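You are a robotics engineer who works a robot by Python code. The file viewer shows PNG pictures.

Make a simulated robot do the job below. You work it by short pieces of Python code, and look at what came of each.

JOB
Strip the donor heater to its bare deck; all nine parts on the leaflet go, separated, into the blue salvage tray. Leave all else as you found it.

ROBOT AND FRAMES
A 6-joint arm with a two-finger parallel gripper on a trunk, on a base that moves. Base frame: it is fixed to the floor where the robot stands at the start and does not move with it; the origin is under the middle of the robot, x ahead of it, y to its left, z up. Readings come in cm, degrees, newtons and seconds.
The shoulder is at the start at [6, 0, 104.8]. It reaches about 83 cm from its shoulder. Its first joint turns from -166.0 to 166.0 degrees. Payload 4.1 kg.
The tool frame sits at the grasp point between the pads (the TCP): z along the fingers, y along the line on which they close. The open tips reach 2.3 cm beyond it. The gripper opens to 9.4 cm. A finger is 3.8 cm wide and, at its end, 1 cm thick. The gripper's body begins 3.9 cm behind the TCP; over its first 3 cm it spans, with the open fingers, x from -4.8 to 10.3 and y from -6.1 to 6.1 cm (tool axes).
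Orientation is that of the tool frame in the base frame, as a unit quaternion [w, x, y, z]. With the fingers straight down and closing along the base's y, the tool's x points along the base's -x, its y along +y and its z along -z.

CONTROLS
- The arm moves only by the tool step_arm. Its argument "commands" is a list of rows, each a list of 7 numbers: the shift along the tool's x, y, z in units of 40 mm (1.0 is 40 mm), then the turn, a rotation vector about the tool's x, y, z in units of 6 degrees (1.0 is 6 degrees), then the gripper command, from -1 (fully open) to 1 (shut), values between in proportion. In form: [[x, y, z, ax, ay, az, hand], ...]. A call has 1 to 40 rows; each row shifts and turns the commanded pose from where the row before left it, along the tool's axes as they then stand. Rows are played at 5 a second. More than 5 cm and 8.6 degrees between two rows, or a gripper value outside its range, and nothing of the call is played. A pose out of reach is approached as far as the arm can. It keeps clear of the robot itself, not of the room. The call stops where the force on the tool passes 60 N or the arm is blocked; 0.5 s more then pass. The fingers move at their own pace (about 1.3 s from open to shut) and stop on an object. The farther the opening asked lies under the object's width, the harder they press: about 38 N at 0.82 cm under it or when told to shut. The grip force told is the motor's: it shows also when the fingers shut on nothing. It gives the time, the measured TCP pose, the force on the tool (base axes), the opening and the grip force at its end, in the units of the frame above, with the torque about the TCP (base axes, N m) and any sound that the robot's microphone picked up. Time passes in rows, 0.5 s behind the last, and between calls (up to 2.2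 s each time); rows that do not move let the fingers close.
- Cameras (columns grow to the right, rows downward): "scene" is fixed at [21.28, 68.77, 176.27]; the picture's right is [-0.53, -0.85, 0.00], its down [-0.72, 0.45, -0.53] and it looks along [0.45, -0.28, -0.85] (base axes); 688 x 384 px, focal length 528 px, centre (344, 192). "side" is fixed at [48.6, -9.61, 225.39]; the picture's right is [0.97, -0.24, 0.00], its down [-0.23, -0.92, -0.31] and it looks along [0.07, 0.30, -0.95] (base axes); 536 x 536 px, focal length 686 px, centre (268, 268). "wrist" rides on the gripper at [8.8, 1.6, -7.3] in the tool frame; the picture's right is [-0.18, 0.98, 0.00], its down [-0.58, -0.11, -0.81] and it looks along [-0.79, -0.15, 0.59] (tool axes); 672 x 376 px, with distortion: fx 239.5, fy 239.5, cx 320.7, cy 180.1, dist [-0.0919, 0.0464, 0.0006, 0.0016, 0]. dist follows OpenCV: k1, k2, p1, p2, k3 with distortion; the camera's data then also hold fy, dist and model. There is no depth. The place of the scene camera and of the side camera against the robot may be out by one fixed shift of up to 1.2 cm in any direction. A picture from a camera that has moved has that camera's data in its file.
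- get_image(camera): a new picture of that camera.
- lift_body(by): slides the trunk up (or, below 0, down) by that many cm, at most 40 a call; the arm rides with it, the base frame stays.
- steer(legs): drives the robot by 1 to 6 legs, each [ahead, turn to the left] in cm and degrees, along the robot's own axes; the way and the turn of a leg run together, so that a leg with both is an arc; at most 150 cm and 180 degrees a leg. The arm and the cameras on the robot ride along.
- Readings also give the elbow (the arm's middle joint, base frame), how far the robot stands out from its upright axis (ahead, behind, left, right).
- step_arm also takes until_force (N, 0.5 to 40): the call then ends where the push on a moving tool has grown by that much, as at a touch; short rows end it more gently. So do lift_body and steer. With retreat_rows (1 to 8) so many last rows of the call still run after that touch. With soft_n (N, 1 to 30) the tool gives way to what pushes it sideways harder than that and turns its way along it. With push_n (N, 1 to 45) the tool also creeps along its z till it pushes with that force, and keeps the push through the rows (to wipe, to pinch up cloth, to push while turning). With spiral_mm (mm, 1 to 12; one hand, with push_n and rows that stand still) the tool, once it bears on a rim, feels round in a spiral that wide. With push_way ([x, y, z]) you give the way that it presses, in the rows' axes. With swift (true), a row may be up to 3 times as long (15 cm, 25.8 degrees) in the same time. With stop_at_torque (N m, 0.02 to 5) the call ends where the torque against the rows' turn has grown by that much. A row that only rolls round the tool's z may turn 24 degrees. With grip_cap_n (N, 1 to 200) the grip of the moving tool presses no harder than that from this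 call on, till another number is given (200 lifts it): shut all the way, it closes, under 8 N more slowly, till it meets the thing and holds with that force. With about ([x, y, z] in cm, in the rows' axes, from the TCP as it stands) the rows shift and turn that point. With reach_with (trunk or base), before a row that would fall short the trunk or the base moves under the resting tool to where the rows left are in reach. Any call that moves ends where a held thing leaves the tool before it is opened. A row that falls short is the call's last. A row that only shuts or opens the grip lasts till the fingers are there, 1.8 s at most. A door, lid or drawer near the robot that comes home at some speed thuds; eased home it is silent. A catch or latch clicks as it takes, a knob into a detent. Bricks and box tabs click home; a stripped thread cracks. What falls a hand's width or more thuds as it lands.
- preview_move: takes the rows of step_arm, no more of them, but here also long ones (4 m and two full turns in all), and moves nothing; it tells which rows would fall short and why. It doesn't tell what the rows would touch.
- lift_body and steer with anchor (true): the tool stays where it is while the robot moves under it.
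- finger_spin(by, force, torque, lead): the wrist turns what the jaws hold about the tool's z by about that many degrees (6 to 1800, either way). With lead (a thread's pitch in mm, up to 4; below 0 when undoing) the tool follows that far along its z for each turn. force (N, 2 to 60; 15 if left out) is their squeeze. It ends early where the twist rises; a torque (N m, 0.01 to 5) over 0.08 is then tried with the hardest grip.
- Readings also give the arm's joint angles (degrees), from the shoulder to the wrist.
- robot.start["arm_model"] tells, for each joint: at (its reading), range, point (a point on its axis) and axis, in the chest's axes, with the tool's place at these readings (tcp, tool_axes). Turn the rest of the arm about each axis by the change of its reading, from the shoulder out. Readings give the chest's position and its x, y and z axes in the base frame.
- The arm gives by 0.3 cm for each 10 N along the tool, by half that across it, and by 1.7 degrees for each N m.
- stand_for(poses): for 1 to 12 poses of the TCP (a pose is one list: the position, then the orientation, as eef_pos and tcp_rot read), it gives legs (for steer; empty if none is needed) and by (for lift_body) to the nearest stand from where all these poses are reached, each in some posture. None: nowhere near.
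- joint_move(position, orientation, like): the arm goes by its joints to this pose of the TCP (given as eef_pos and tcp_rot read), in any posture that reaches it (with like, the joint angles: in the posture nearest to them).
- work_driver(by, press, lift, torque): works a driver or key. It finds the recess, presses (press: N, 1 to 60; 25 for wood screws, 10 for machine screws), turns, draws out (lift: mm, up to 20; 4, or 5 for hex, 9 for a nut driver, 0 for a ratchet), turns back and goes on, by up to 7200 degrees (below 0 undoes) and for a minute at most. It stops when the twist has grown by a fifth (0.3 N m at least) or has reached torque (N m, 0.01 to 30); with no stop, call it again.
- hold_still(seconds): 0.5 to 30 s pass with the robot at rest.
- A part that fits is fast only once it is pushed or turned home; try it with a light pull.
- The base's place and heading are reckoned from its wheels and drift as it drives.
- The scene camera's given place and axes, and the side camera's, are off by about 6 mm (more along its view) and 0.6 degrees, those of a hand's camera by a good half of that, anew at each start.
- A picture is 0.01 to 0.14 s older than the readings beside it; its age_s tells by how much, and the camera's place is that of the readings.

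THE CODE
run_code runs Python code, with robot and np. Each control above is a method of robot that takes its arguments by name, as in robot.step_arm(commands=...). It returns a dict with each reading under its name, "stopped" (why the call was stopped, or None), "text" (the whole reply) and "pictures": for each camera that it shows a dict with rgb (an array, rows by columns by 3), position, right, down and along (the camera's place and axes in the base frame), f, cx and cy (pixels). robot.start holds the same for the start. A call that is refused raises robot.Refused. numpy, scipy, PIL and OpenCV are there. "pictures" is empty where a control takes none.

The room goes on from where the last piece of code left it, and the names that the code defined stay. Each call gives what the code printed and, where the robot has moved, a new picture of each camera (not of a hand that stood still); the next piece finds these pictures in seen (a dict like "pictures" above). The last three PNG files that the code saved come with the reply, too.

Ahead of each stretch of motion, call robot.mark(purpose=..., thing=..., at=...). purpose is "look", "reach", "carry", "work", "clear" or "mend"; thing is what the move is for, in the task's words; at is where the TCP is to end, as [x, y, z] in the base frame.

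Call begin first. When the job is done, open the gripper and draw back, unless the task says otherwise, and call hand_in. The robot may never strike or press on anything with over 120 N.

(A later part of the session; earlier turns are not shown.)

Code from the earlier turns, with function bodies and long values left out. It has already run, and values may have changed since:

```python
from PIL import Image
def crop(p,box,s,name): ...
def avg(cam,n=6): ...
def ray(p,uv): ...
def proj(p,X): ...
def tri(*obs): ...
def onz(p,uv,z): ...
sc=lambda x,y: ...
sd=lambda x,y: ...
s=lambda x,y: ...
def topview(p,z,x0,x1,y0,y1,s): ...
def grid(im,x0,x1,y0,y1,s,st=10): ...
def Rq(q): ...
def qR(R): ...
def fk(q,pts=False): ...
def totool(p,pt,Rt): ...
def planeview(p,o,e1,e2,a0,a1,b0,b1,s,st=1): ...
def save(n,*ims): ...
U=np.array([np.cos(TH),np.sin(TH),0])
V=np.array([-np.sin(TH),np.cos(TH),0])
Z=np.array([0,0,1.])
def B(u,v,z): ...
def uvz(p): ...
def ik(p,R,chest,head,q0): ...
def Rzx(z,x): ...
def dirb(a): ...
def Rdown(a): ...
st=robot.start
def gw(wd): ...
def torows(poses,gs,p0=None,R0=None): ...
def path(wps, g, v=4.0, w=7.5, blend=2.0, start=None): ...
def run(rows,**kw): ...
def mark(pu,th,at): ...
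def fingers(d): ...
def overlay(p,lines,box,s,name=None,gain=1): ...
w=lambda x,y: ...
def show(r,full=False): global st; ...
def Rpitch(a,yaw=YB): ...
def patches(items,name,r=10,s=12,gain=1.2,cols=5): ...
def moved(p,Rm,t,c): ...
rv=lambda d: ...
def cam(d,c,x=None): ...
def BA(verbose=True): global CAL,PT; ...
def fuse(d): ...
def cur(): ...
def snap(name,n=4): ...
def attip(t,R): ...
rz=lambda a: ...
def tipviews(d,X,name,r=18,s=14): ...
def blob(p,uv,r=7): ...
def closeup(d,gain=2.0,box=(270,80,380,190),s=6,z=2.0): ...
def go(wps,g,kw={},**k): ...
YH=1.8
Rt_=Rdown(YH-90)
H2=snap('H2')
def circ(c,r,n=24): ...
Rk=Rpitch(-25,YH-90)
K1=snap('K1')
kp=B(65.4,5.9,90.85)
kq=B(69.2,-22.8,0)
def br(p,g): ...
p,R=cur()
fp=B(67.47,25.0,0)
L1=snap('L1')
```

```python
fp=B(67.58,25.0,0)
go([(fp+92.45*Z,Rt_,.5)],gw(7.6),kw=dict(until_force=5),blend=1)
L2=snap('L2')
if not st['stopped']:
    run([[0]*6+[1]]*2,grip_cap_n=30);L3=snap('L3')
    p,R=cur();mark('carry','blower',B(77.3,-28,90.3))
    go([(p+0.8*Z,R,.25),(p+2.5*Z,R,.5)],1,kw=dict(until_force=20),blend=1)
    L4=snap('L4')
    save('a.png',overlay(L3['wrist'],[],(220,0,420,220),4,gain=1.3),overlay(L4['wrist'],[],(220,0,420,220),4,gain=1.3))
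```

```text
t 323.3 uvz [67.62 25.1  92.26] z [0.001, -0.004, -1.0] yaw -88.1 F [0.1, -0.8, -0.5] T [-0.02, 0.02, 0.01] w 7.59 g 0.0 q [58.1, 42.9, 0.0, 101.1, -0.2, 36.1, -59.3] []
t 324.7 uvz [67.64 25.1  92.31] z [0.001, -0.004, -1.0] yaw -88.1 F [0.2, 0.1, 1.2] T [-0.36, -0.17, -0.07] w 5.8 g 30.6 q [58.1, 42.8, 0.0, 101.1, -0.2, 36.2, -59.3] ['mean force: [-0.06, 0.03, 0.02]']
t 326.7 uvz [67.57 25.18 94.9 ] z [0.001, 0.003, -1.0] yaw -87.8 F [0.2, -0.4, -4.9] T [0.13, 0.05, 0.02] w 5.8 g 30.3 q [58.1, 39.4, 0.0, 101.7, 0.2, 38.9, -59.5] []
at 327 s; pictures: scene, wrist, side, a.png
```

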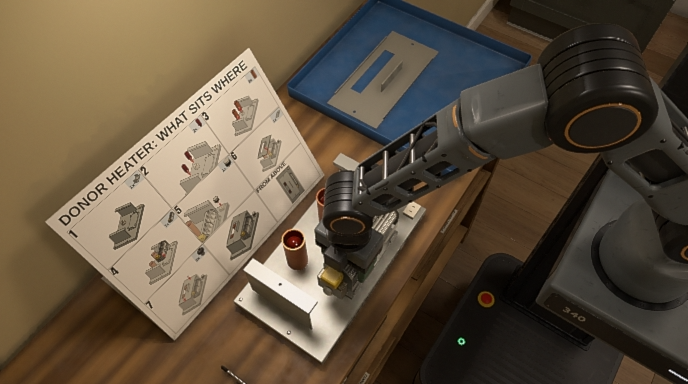

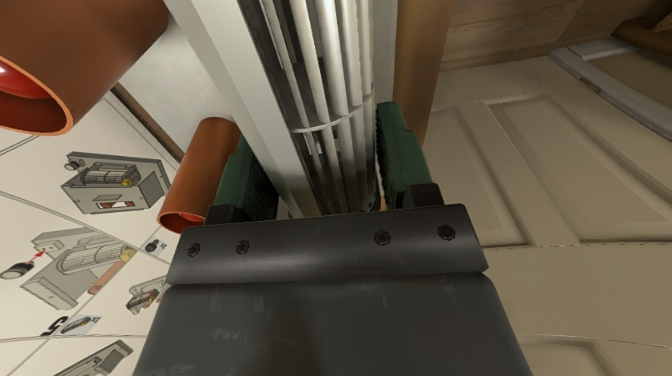

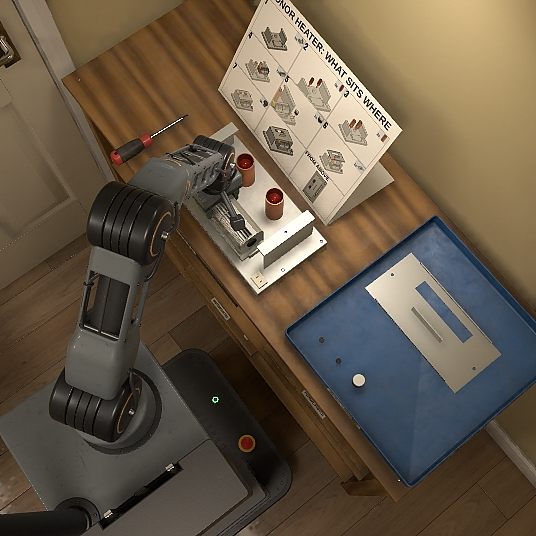

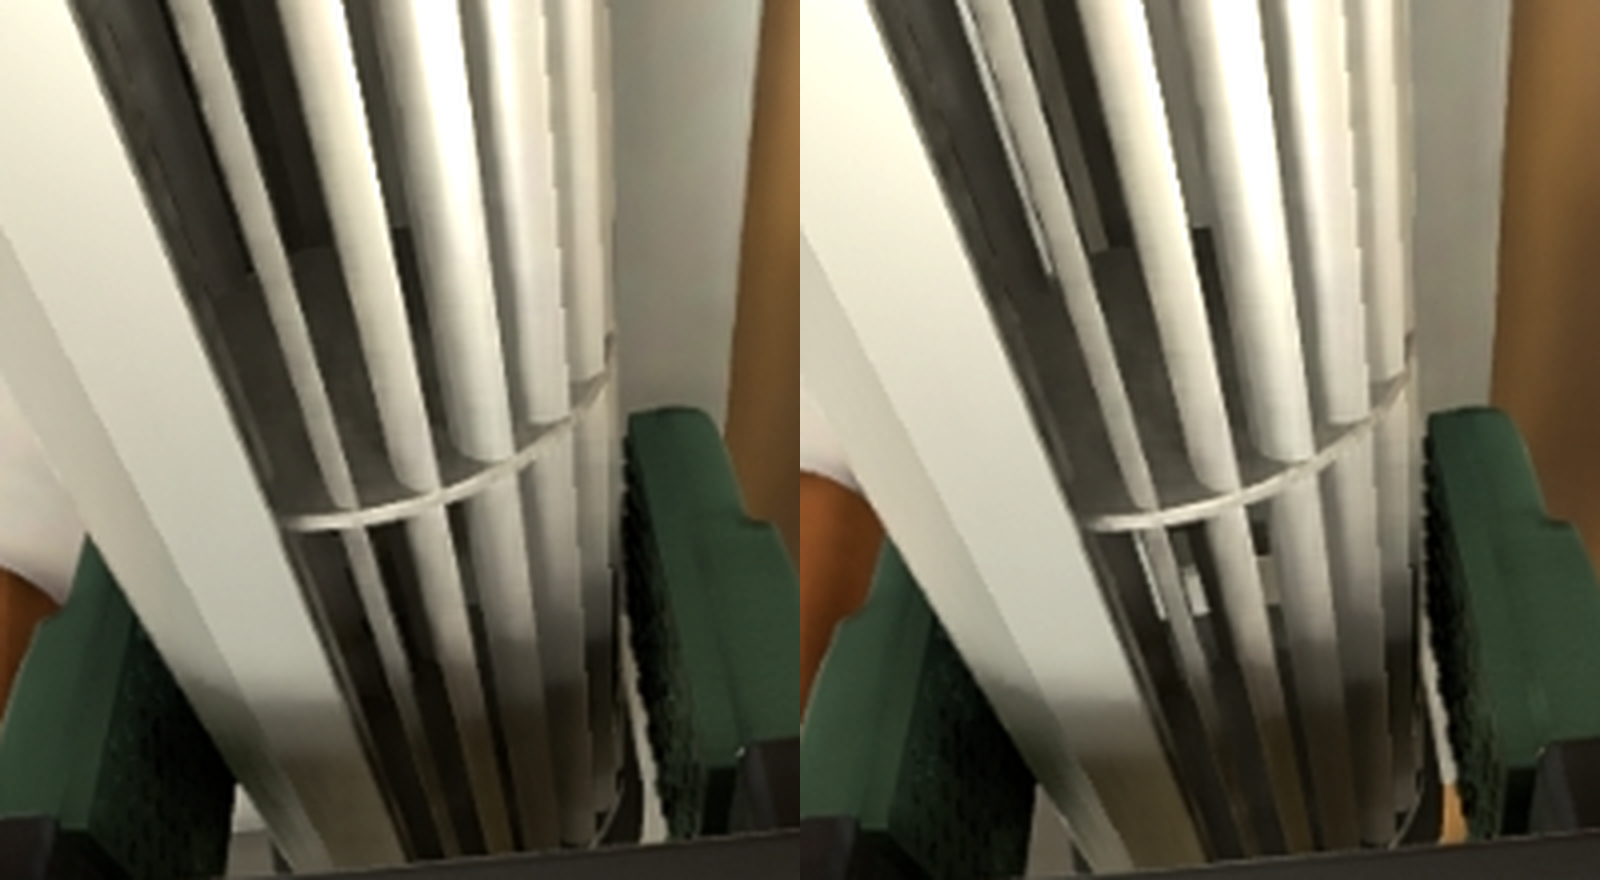

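```python
p,R=cur();fq=B(77.8,-28.0,0)
go([(B(67.3,25.2,101),Rt_,2),(B(67.3,24.8,104),Rt_,2),(B(70,-2,104),Rt_),(B(77,-25,100),Rt_),(fq+96*Z,Rt_,2.5),(fq+91.3*Z,Rt_,2)],1,v=3.5)
M1=snap('M1')
go([(fq+89.0*Z,Rt_,.16)],1,kw=dict(until_force=5),blend=1)
M2=snap('M2')
crop(M2['scene'],(220,140,440,370),4,'a.png');crop(M2['scene'],(380,20,540,180),6,'b.png')
```

```text
t 332.2 uvz [ 77.45 -28.23  91.38] z [0.004, -0.002, -1.0] yaw -88.5 F [0.4, -0.2, -4.0] T [0.1, 0.08, 0.01] w 5.8 g 30.3 q [120.6, 58.5, 0.0, 71.4, 0.1, 49.8, -121.4] []
t 335.9 uvz [ 77.8  -27.98  89.53] z [0.001, -0.002, -1.0] yaw -88.5 F [-0.4, 0.4, -1.9] T [0.19, 0.17, -0.02] w 5.8 g 30.4 q [120.2, 60.9, 0.0, 70.2, 0.0, 48.7, -120.9] ["stopped in row 16: the force on the tool changed by as much as was asked; the commanded pose now lies on the row's line, as far along as the tool got"]
at 336 s; pictures: scene, wrist, side, a.png, b.png
```

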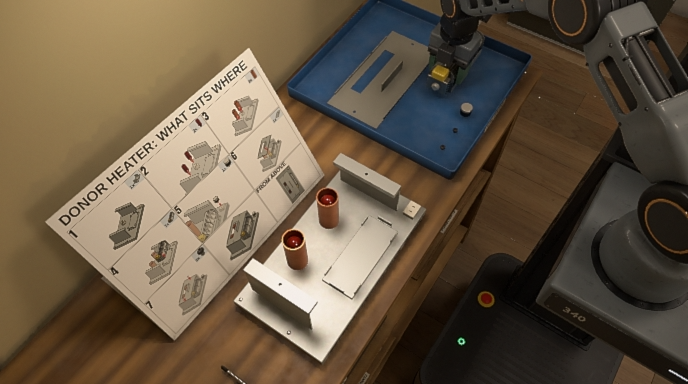

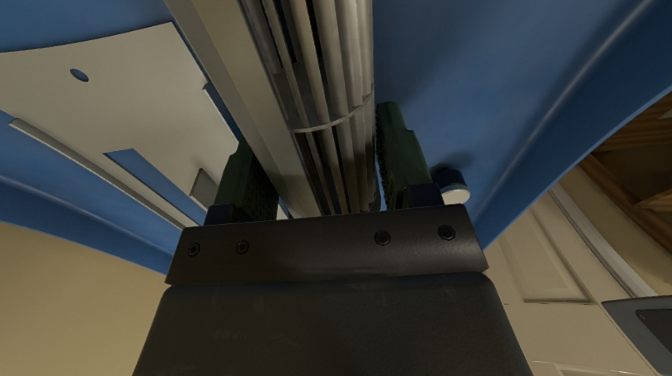

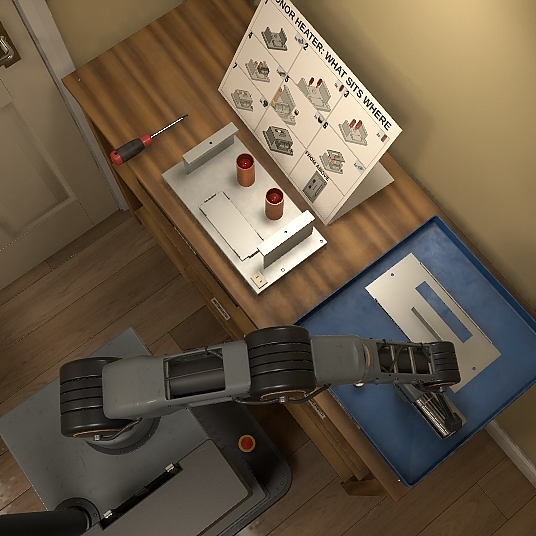

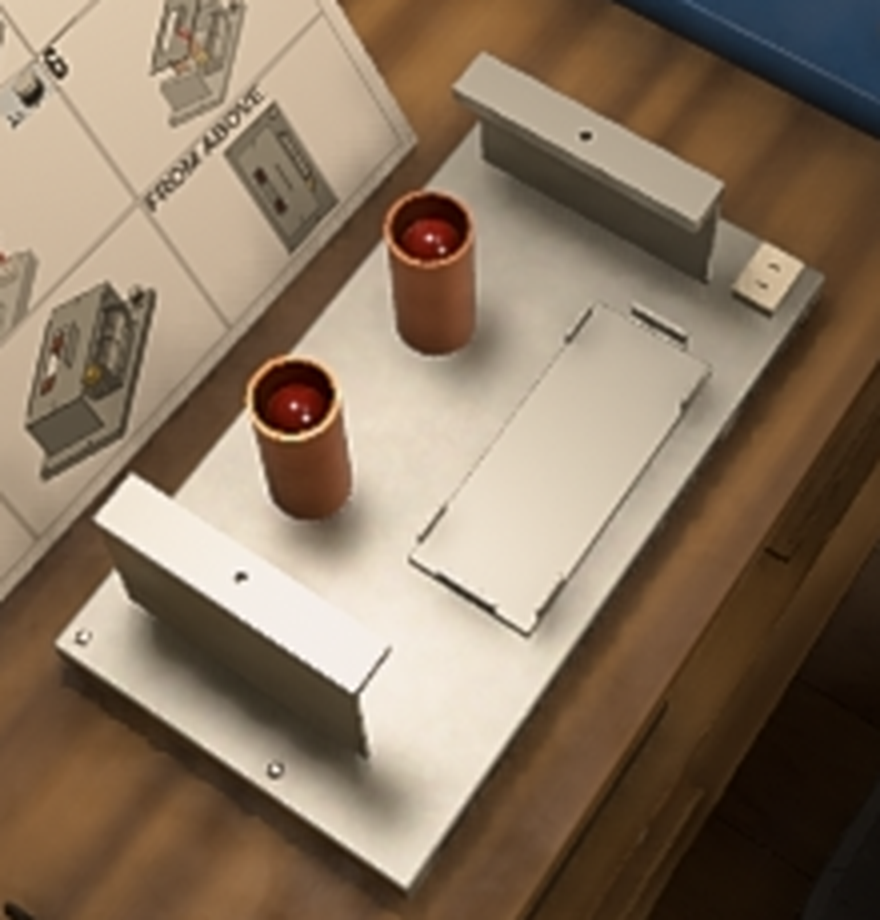

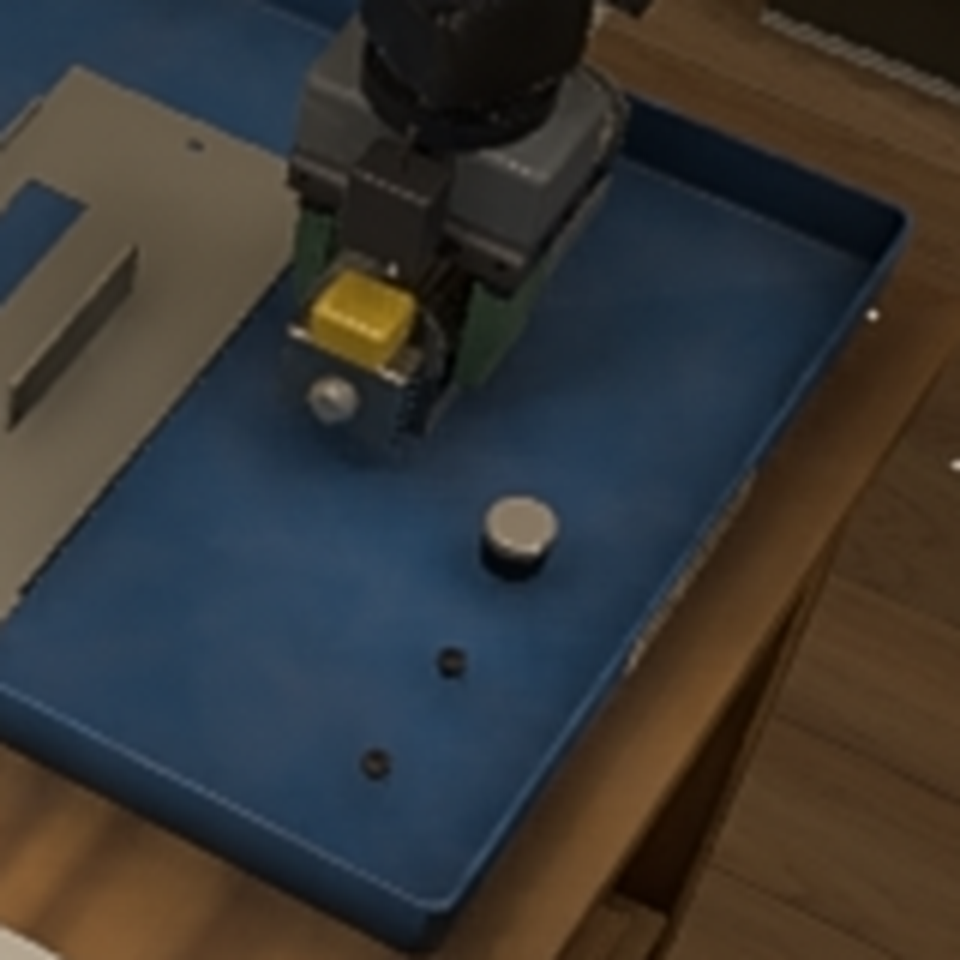

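```python
p,R=cur()
mark('clear','blower',p+9*Z)
run([[0,0,0.02,0,0,0,gw(7.4)]])
SR=B(76.96,18.38,0);SL=B(76.65,28.36,0)
mark('reach','right sleeve',SR+95*Z)
go([(p+7*Z,R,2.5),(B(77.5,-18,101.5),Rt_),(B(77,13,102.5),Rt_),(SR+101.5*Z,Rt_,3),(SR+99.6*Z,Rt_,1.5)],lambda q:gw(7.4) if q[2]<98 else gw(5.8))
N1=snap('N1')
overlay(cam(N1,'wrist'),[circ(SR+95.85*Z,1.95),circ(SR+87.45*Z,1.95),circ(SL+95.85*Z,1.95)],(200,0,440,220),5,'a.png',1.3);
```

```text
t 336.6 uvz [ 77.77 -27.94  89.59] z [0.001, -0.002, -1.0] yaw -88.5 F [0.2, -0.4, -0.5] T [0.03, 0.0, 0.0] w 7.38 g 0.0 q [120.3, 61.1, 0.0, 70.2, -0.1, 48.6, -121.0] []
t 340.7 uvz [76.72 18.29 99.51] z [0.0, 0.0, -1.0] yaw -88.1 F [-0.1, 0.7, -0.2] T [0.01, 0.02, 0.02] w 5.78 g 0.1 q [70.0, 41.5, 0.0, 87.8, 0.0, 50.8, -71.3] []
at 341 s; pictures: scene, wrist, side, a.png
```

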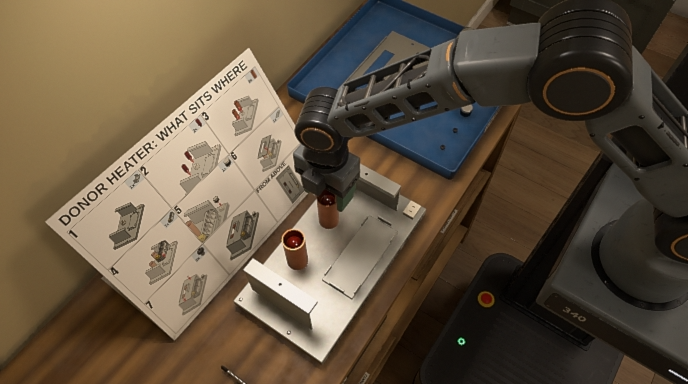

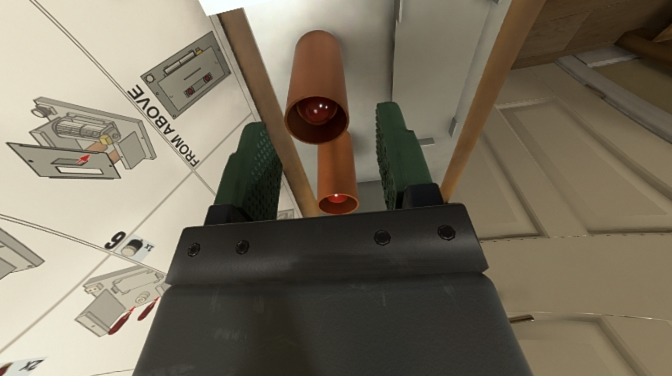

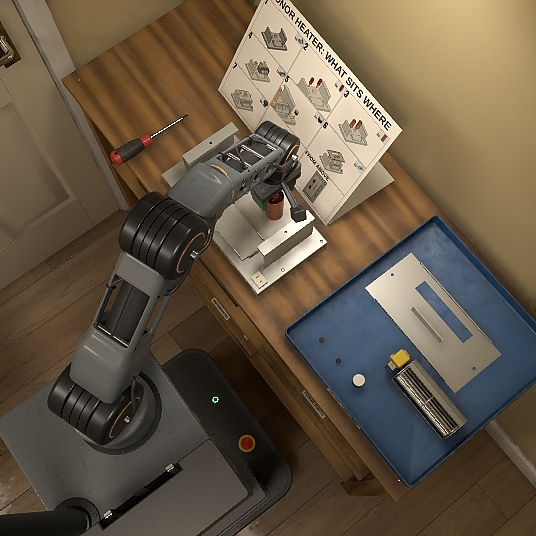

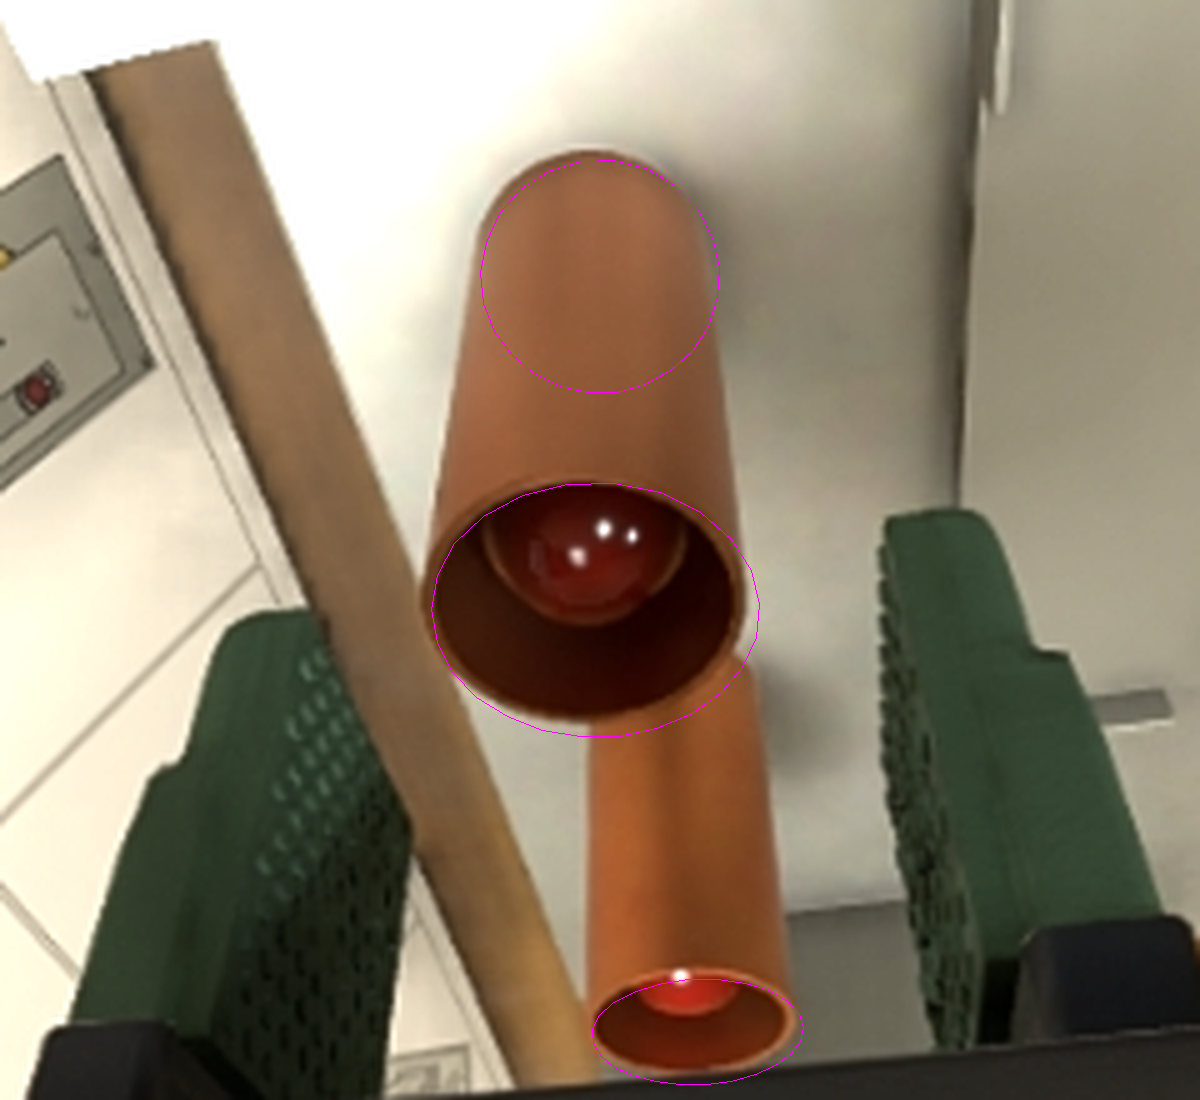

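```python
SR=B(77.08,18.34,0);SL=B(76.77,28.33,0)
go([(SR+94.8*Z,Rt_,1.4)],gw(5.4))
N2=snap('N2')
run([[0]*6+[1]]*2,grip_cap_n=14);N3=snap('N3')
p,R=cur();mark('carry','right sleeve',B(69.3,-37,92.8))
go([(p+1.2*Z,R,.3),(p+8.2*Z,R,.5)],1,kw=dict(until_force=10),blend=1)
N4=snap('N4')
save('a.png',overlay(N3['wrist'],[],(220,0,420,220),4,gain=1.3),overlay(N4['wrist'],[],(220,0,420,220),4,gain=1.3))
crop(N4['scene'],(260,150,400,290),6,'b.png')
```

```text
t 342.4 uvz [77.05 18.29 94.9 ] z [0.0, 0.0, -1.0] yaw -88.1 F [0.4, -0.2, -0.1] T [-0.03, 0.01, -0.01] w 5.38 g 0.2 q [70.3, 47.0, 0.0, 87.0, 0.0, 46.0, -71.6] []
t 344.4 uvz [77.05 18.35 94.87] z [0.0, 0.0, -1.0] yaw -88.1 F [0.5, 0.0, 1.1] T [0.02, -0.04, 0.0] w 3.86 g 10.8 q [70.2, 47.0, 0.0, 87.0, 0.0, 46.0, -71.5] ['mean force: [-0.04, -0.07, -0.14]']
t 348.7 uvz [ 77.05  18.27 102.95] z [0.0, 0.0, -1.0] yaw -88.1 F [-0.7, -0.4, -1.1] T [0.02, 0.0, 0.01] w 3.86 g 11.5 q [70.2, 38.6, 0.0, 86.1, 0.0, 55.3, -71.5] []
at 349 s; pictures: scene, wrist, side, a.png, b.png
```

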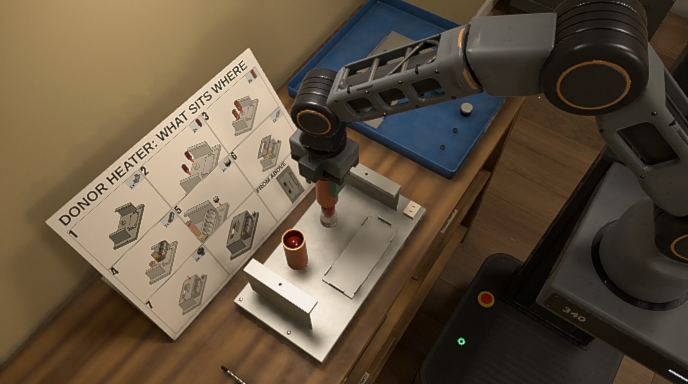

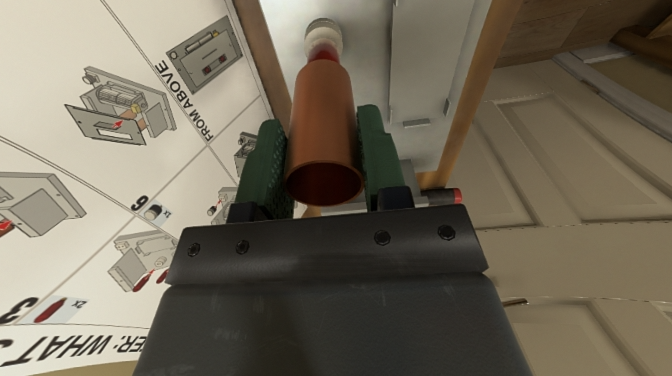

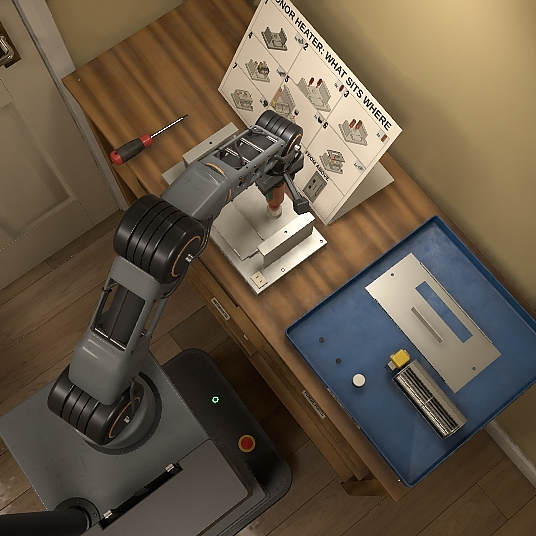

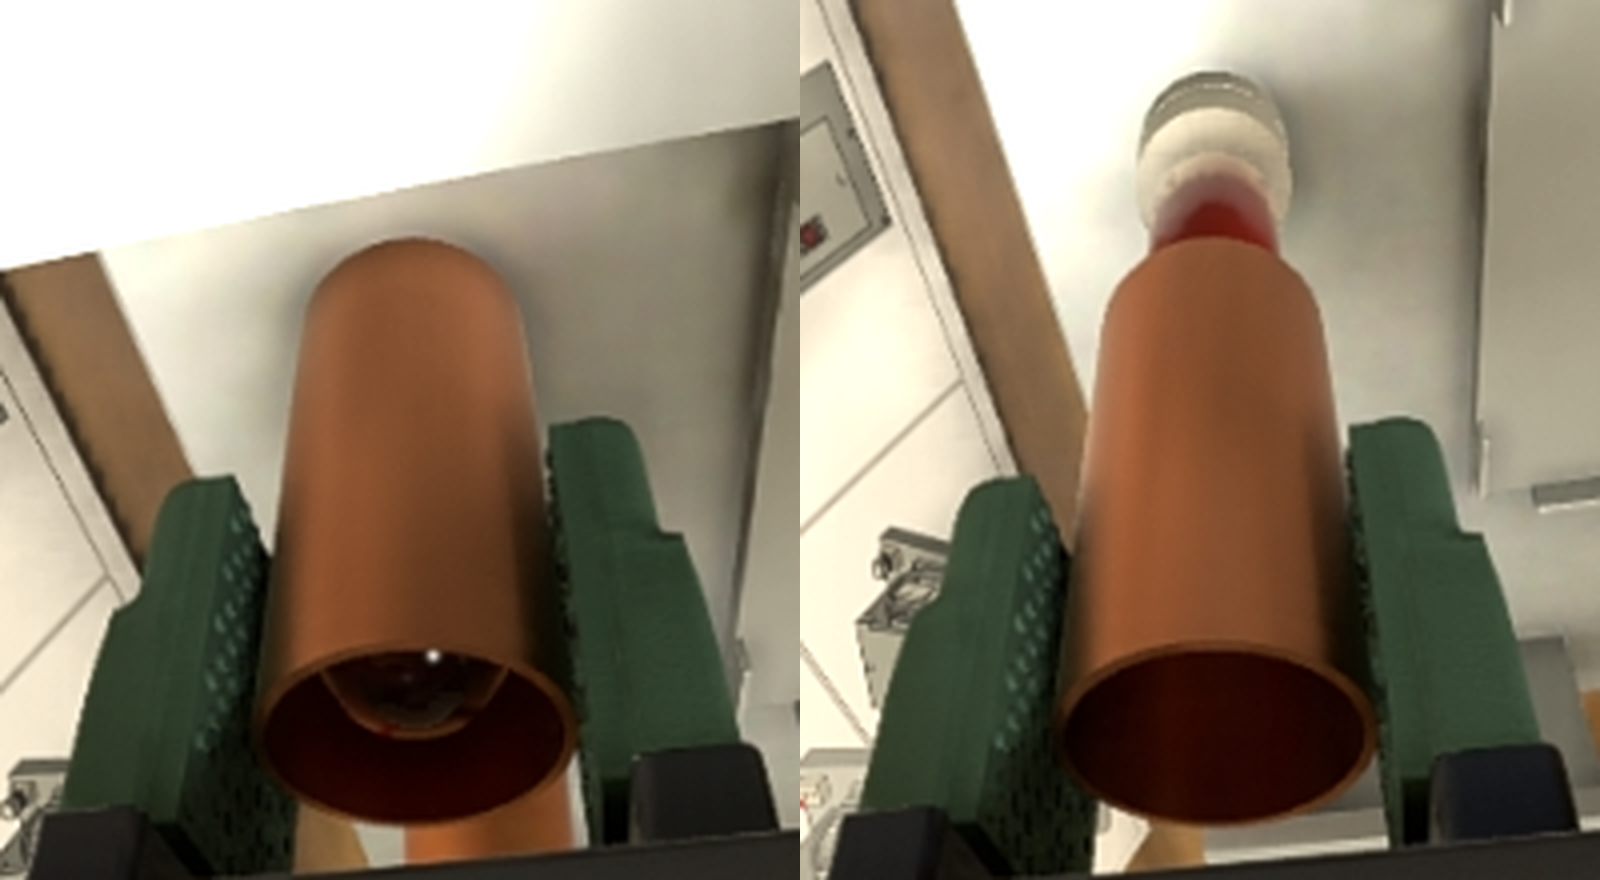

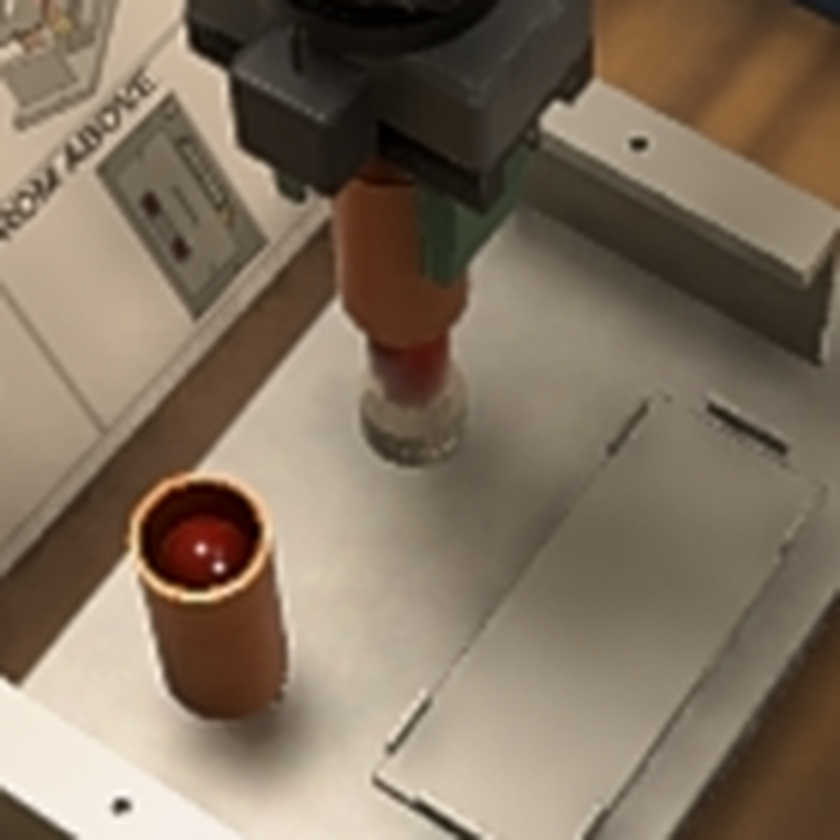

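```python
p,R=cur();sq=B(69.7,-37,0)
go([(SR+106.2*Z,Rt_,1.5),(B(75,0,106.5),Rt_),(B(70.2,-34,103),Rt_),(sq+99.5*Z,Rt_,3),(sq+93.4*Z,Rt_,2.2)],1,v=3.8)
go([(sq+92.0*Z,Rt_,.15)],1,kw=dict(until_force=2.5),blend=1)
N5=snap('N5')
crop(N5['scene'],(260,150,400,290),6,'a.png');crop(N5['side'],(215,135,315,235),8,'b.png')
```

```text
t 353.7 uvz [ 69.68 -37.09  93.17] z [0.0, 0.0, -1.0] yaw -88.1 F [0.1, 0.1, -0.2] T [0.03, -0.02, 0.0] w 3.86 g 11.5 q [132.6, 54.5, 0.0, 75.8, 0.0, 49.7, -133.8] []
t 355.4 uvz [ 69.9  -37.06  92.91] z [0.0, 0.0, -1.0] yaw -88.1 F [0.5, 0.0, 0.7] T [0.0, 0.02, 0.02] w 3.86 g 11.7 q [132.6, 54.9, 0.0, 75.5, 0.0, 49.5, -133.8] ["stopped in row 6: the force on the tool changed by as much as was asked; the commanded pose now lies on the row's line, as far along as the tool got"]
at 355 s; pictures: scene, wrist, side, a.png, b.png
```

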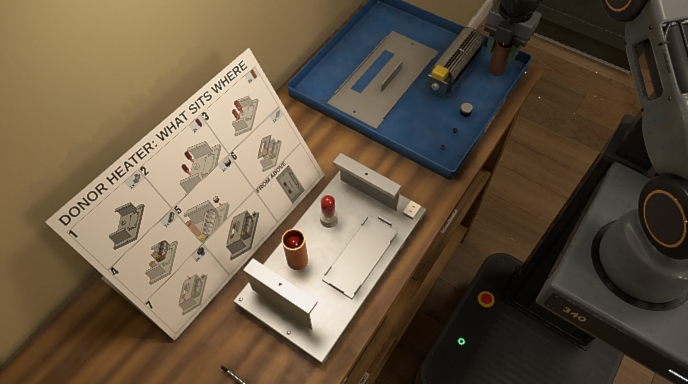

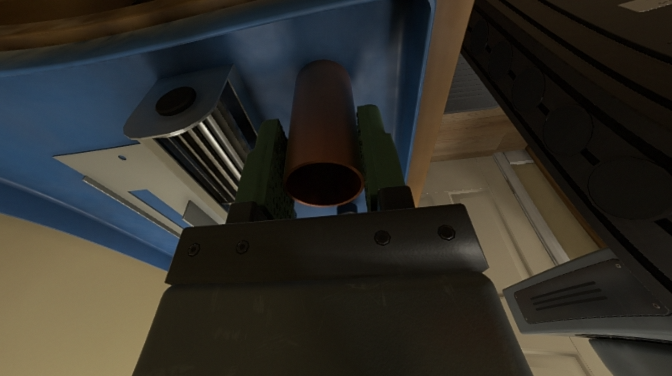

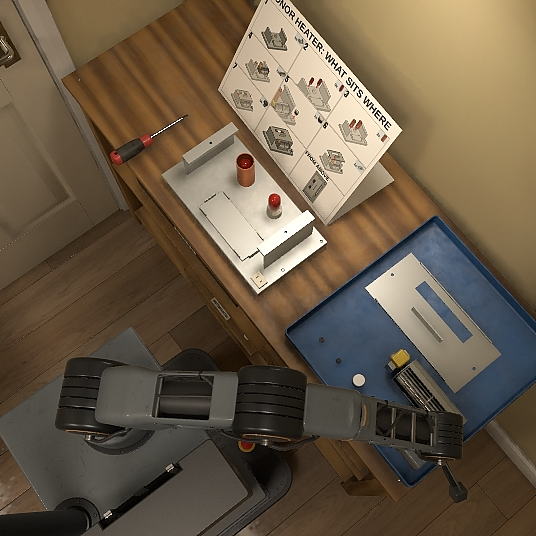

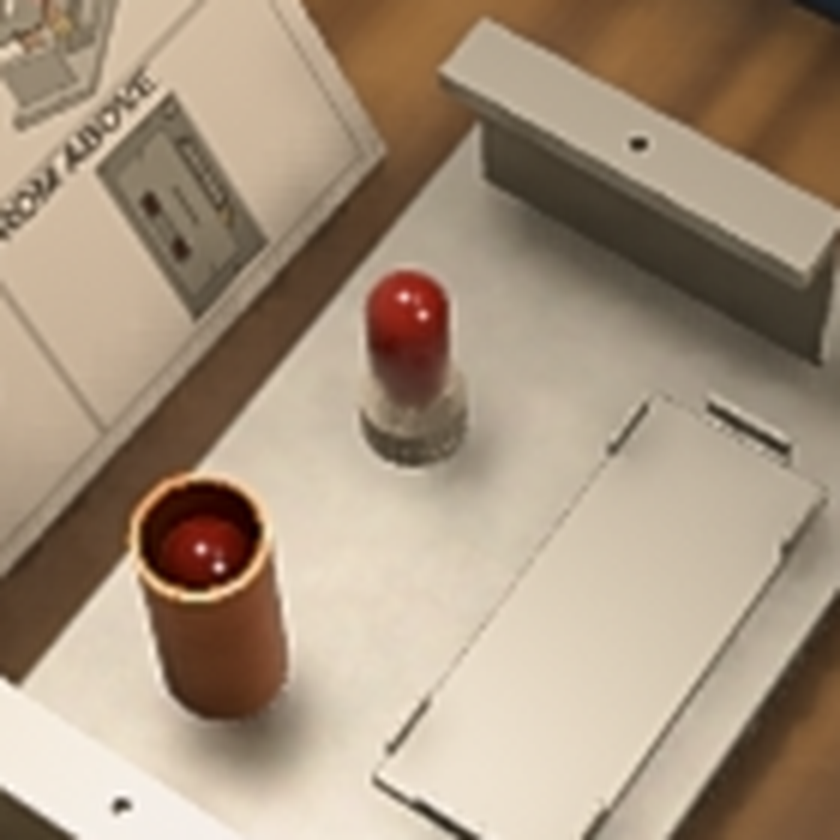

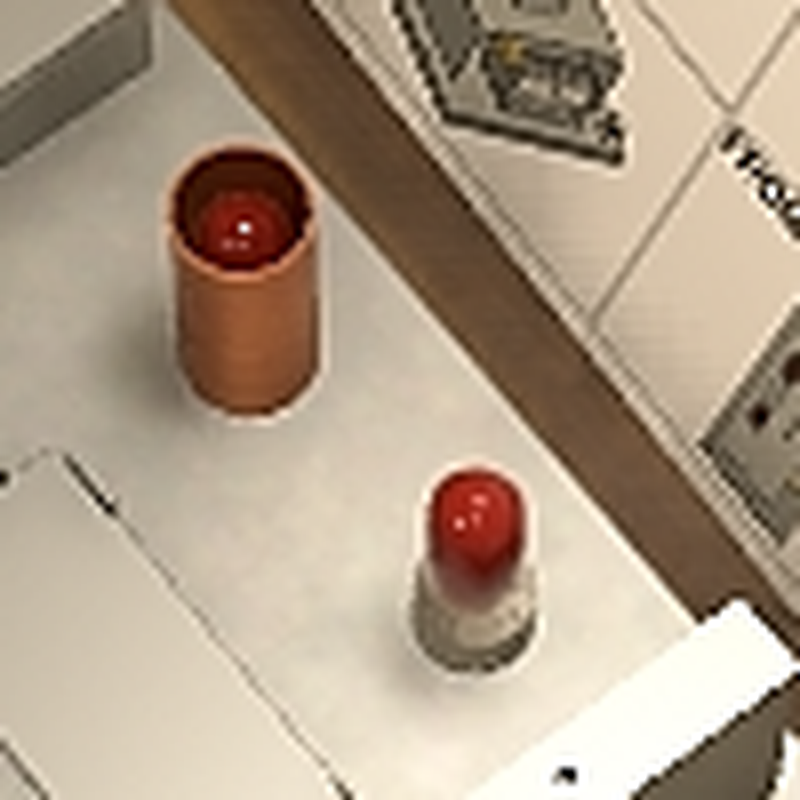

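```python
p,R=cur()
mark('clear','right sleeve',p+7*Z)
run([[0]*6+[gw(5.6)]])
mark('reach','left sleeve',SL+94.8*Z)
go([(p+6*Z,R,2.5),(B(71,-26,101.5),Rt_),(B(76.3,23,102.5),Rt_),(SL+101.5*Z,Rt_,3),(SL+99.6*Z,Rt_,1.5)],gw(5.6))
O1=snap('O1')
overlay(cam(O1,'wrist'),[circ(SL+95.7*Z,1.95),circ(SL+87.4*Z,1.95)],(200,0,440,220),4,'a.png',1.3);
```

```text
t 356.1 uvz [ 69.91 -37.07  92.89] z [0.0, 0.0, -1.0] yaw -88.1 F [-0.5, -0.4, 0.0] T [-0.01, 0.02, 0.03] w 5.58 g 0.1 q [132.6, 55.0, 0.0, 75.5, 0.0, 49.5, -133.8] ['mean force: [-0.02, -0.06, 0.23]']
t 361.0 uvz [77.   28.29 99.77] z [-0.004, 0.007, -1.0] yaw -88.5 F [-0.6, 0.8, 0.8] T [-0.02, 0.01, -0.02] w 5.58 g 0.0 q [60.6, 49.0, 0.0, 73.6, 0.4, 57.5, -61.6] []
at 361 s; pictures: scene, wrist, side, a.png
```

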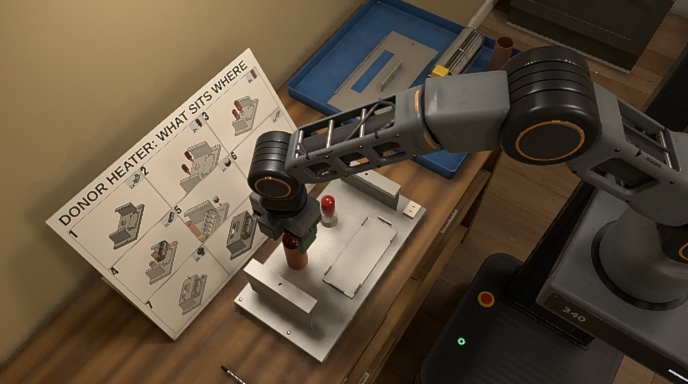

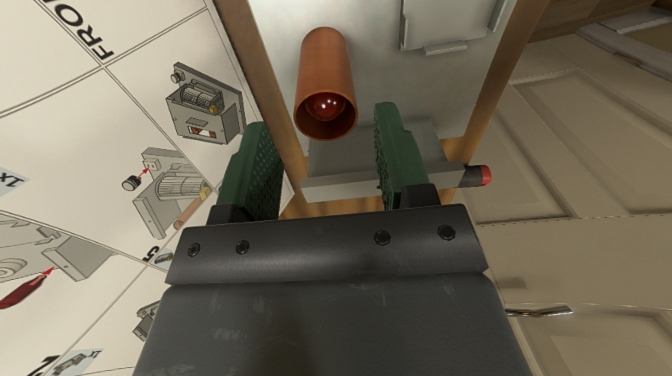

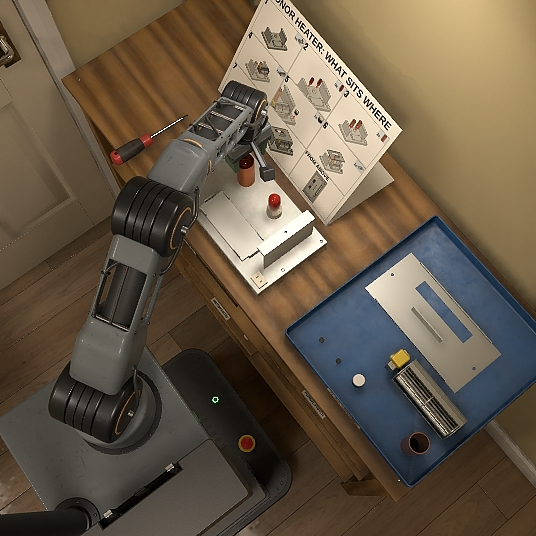

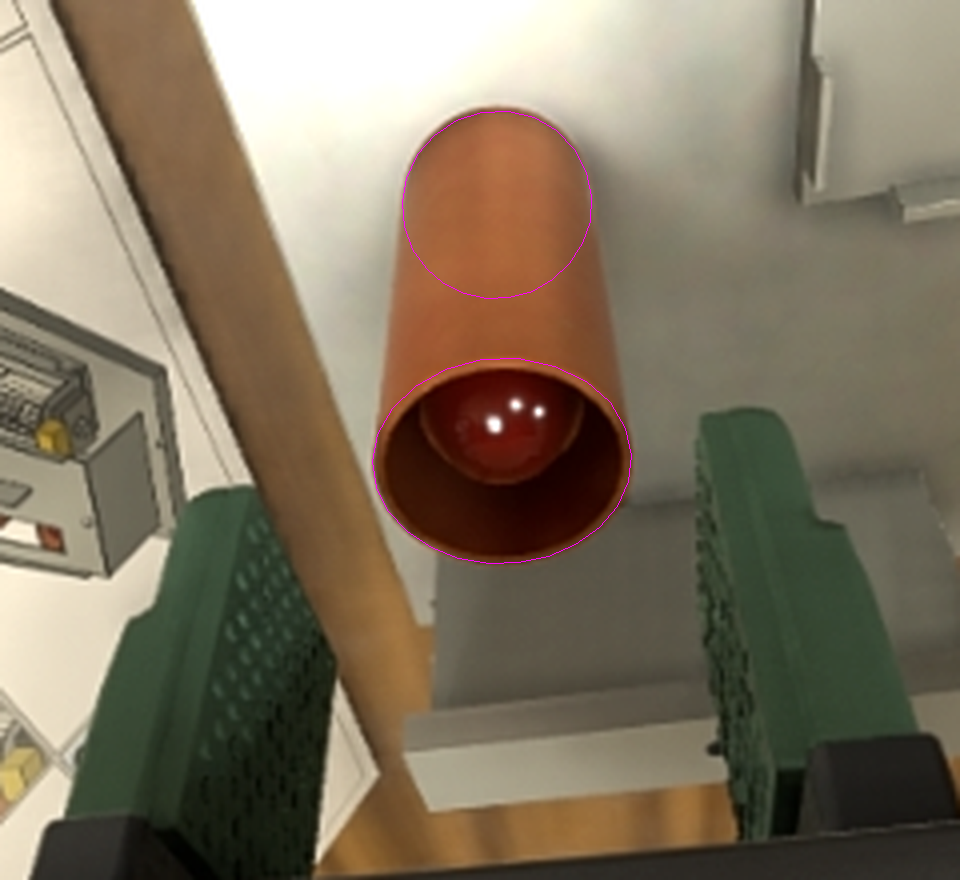

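```python
go([(SL+94.8*Z,Rt_,1.4)],gw(5.6))
run([[0]*6+[1]]*2,grip_cap_n=14);O2=snap('O2')
assert 3.6<st['gripper_width']<4.1
p,R=cur();sq=B(69.5,-30,0);mark('carry','left sleeve',sq+92.9*Z)
go([(p+1.2*Z,R,.3),(p+2.5*Z,R,.5)],1,kw=dict(until_force=10),blend=1)
assert not st['stopped']
O3=snap('O3')
go([(SL+103*Z,Rt_,1.5),(SL+106.2*Z,Rt_,1.5),(B(75,0,106.5),Rt_),(B(70,-27,103),Rt_),(sq+99.5*Z,Rt_,3),(sq+93.6*Z,Rt_,2.2)],1,v=3.8)
go([(sq+92.2*Z,Rt_,.15)],1,kw=dict(until_force=2.5),blend=1)
O4=snap('O4')
ls=[circ(c+z*Z,r) for c in(SL,SR) for z,r in((93.6,1.25),(89.3,1.6),(87.4,1.7))]
overlay(cam(O4,'scene'),ls,(270,180,360,280),9,'a.png');overlay(cam(O4,'side'),ls,(225,145,300,230),10,'b.png');
```

```text
t 362.5 uvz [76.74 28.34 94.72] z [0.001, -0.002, -1.0] yaw -88.0 F [0.3, -0.9, -0.4] T [-0.02, 0.01, -0.02] w 5.58 g 0.1 q [60.3, 53.8, 0.0, 74.2, -0.2, 52.1, -61.5] []
t 364.5 uvz [76.81 28.29 94.7 ] z [0.001, -0.002, -1.0] yaw -88.0 F [-0.3, 0.3, -0.2] T [0.01, 0.0, 0.01] w 3.86 g 11.1 q [60.4, 53.6, 0.0, 74.4, -0.2, 52.0, -61.5] ['mean force: [-0.01, -0.08, 0.06]']
t 366.5 uvz [76.75 28.34 97.21] z [0.001, -0.002, -1.0] yaw -88.0 F [0.4, 0.1, 0.5] T [-0.04, -0.06, -0.01] w 3.85 g 11.6 q [60.4, 51.1, 0.0, 74.4, -0.2, 54.5, -61.6] []
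t 372.3 uvz [ 69.43 -30.06  93.64] z [0.001, -0.002, -1.0] yaw -88.5 F [-0.1, -0.3, -1.0] T [0.01, 0.03, 0.0] w 3.85 g 11.3 q [126.9, 46.7, 0.0, 90.3, -0.1, 42.9, -127.6] []
t 374.7 uvz [ 69.42 -29.91  92.73] z [0.001, -0.002, -1.0] yaw -88.1 F [0.7, 0.2, 0.1] T [0.0, -0.05, 0.0] w 3.85 g 11.6 q [126.8, 47.9, 0.0, 90.0, -0.1, 42.0, -127.9] ["stopped in row 9: the force on the tool changed by as much as was asked; the commanded pose now lies on the row's line, as far along as the tool got"]
at 375 s; pictures: scene, wrist, side, a.png, b.png
```

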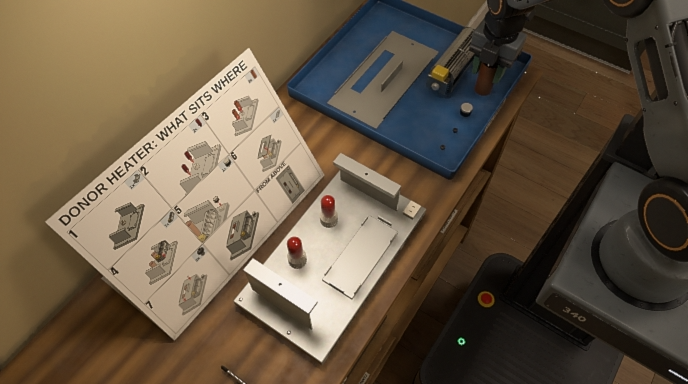

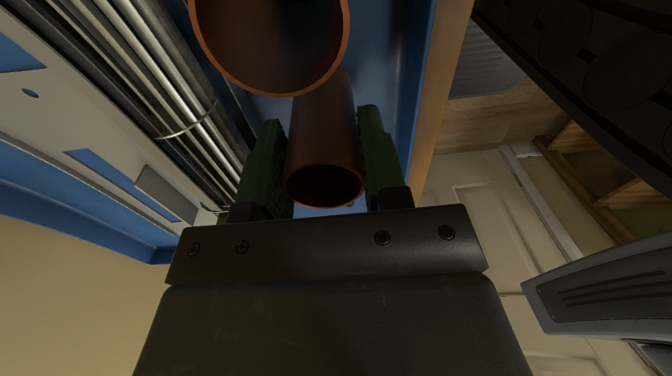

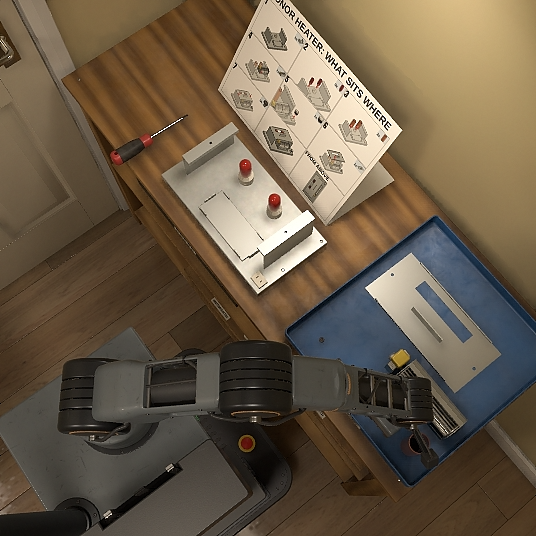

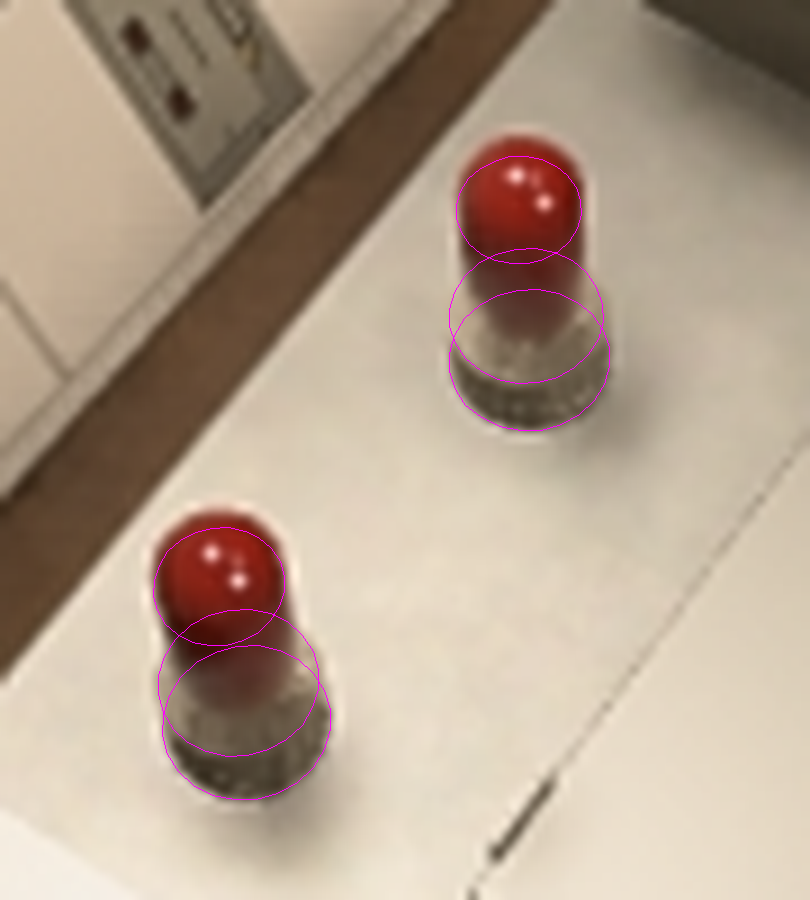

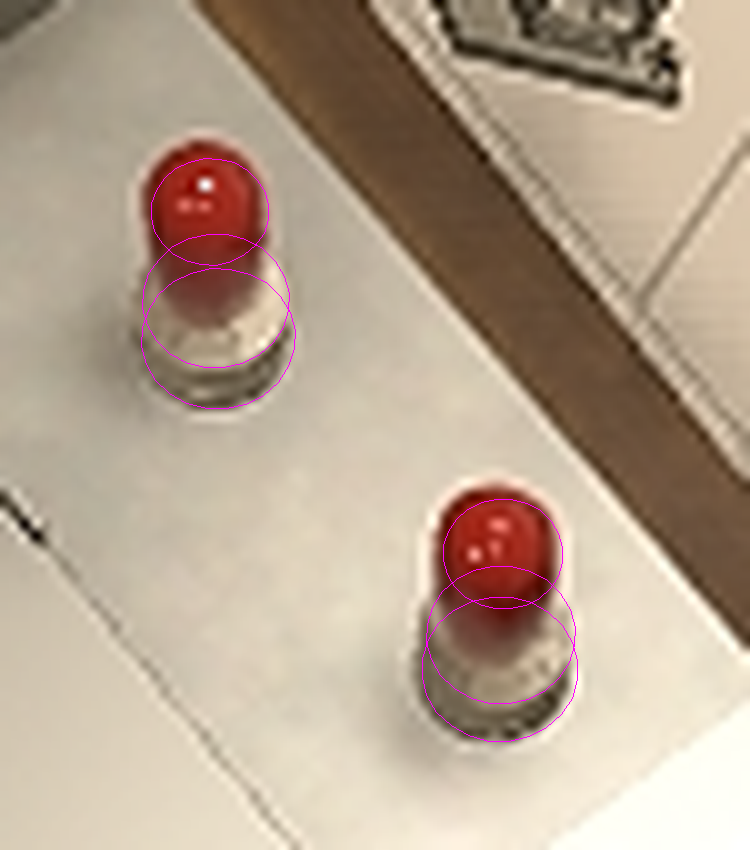

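```python
LB=PT['leaf_bl'];LT=tri((cam('S','scene'),(249,48)),(cam('S','side'),(402.5,130.5)))[0]
e1=dirb(YH-90);e2=-(LT-LB-e1*((LT-LB)@e1));hh=np.linalg.norm(e2);e2/=hh;print((LT-LB)@e1,hh)
o=LB-e2*hh
v=[planeview(cam(k,'wrist'),o,e1,e2,15,31,2,14,45,0) for k in('C6','O1','F3','F4','G2','C5')]
Image.fromarray(np.vstack([np.hstack(v[i:i+2]) for i in(0,2,4)])).save('a.png')
```

```text
42.58881253243685 29.25688883871815
at 375 s; pictures: a.png
```

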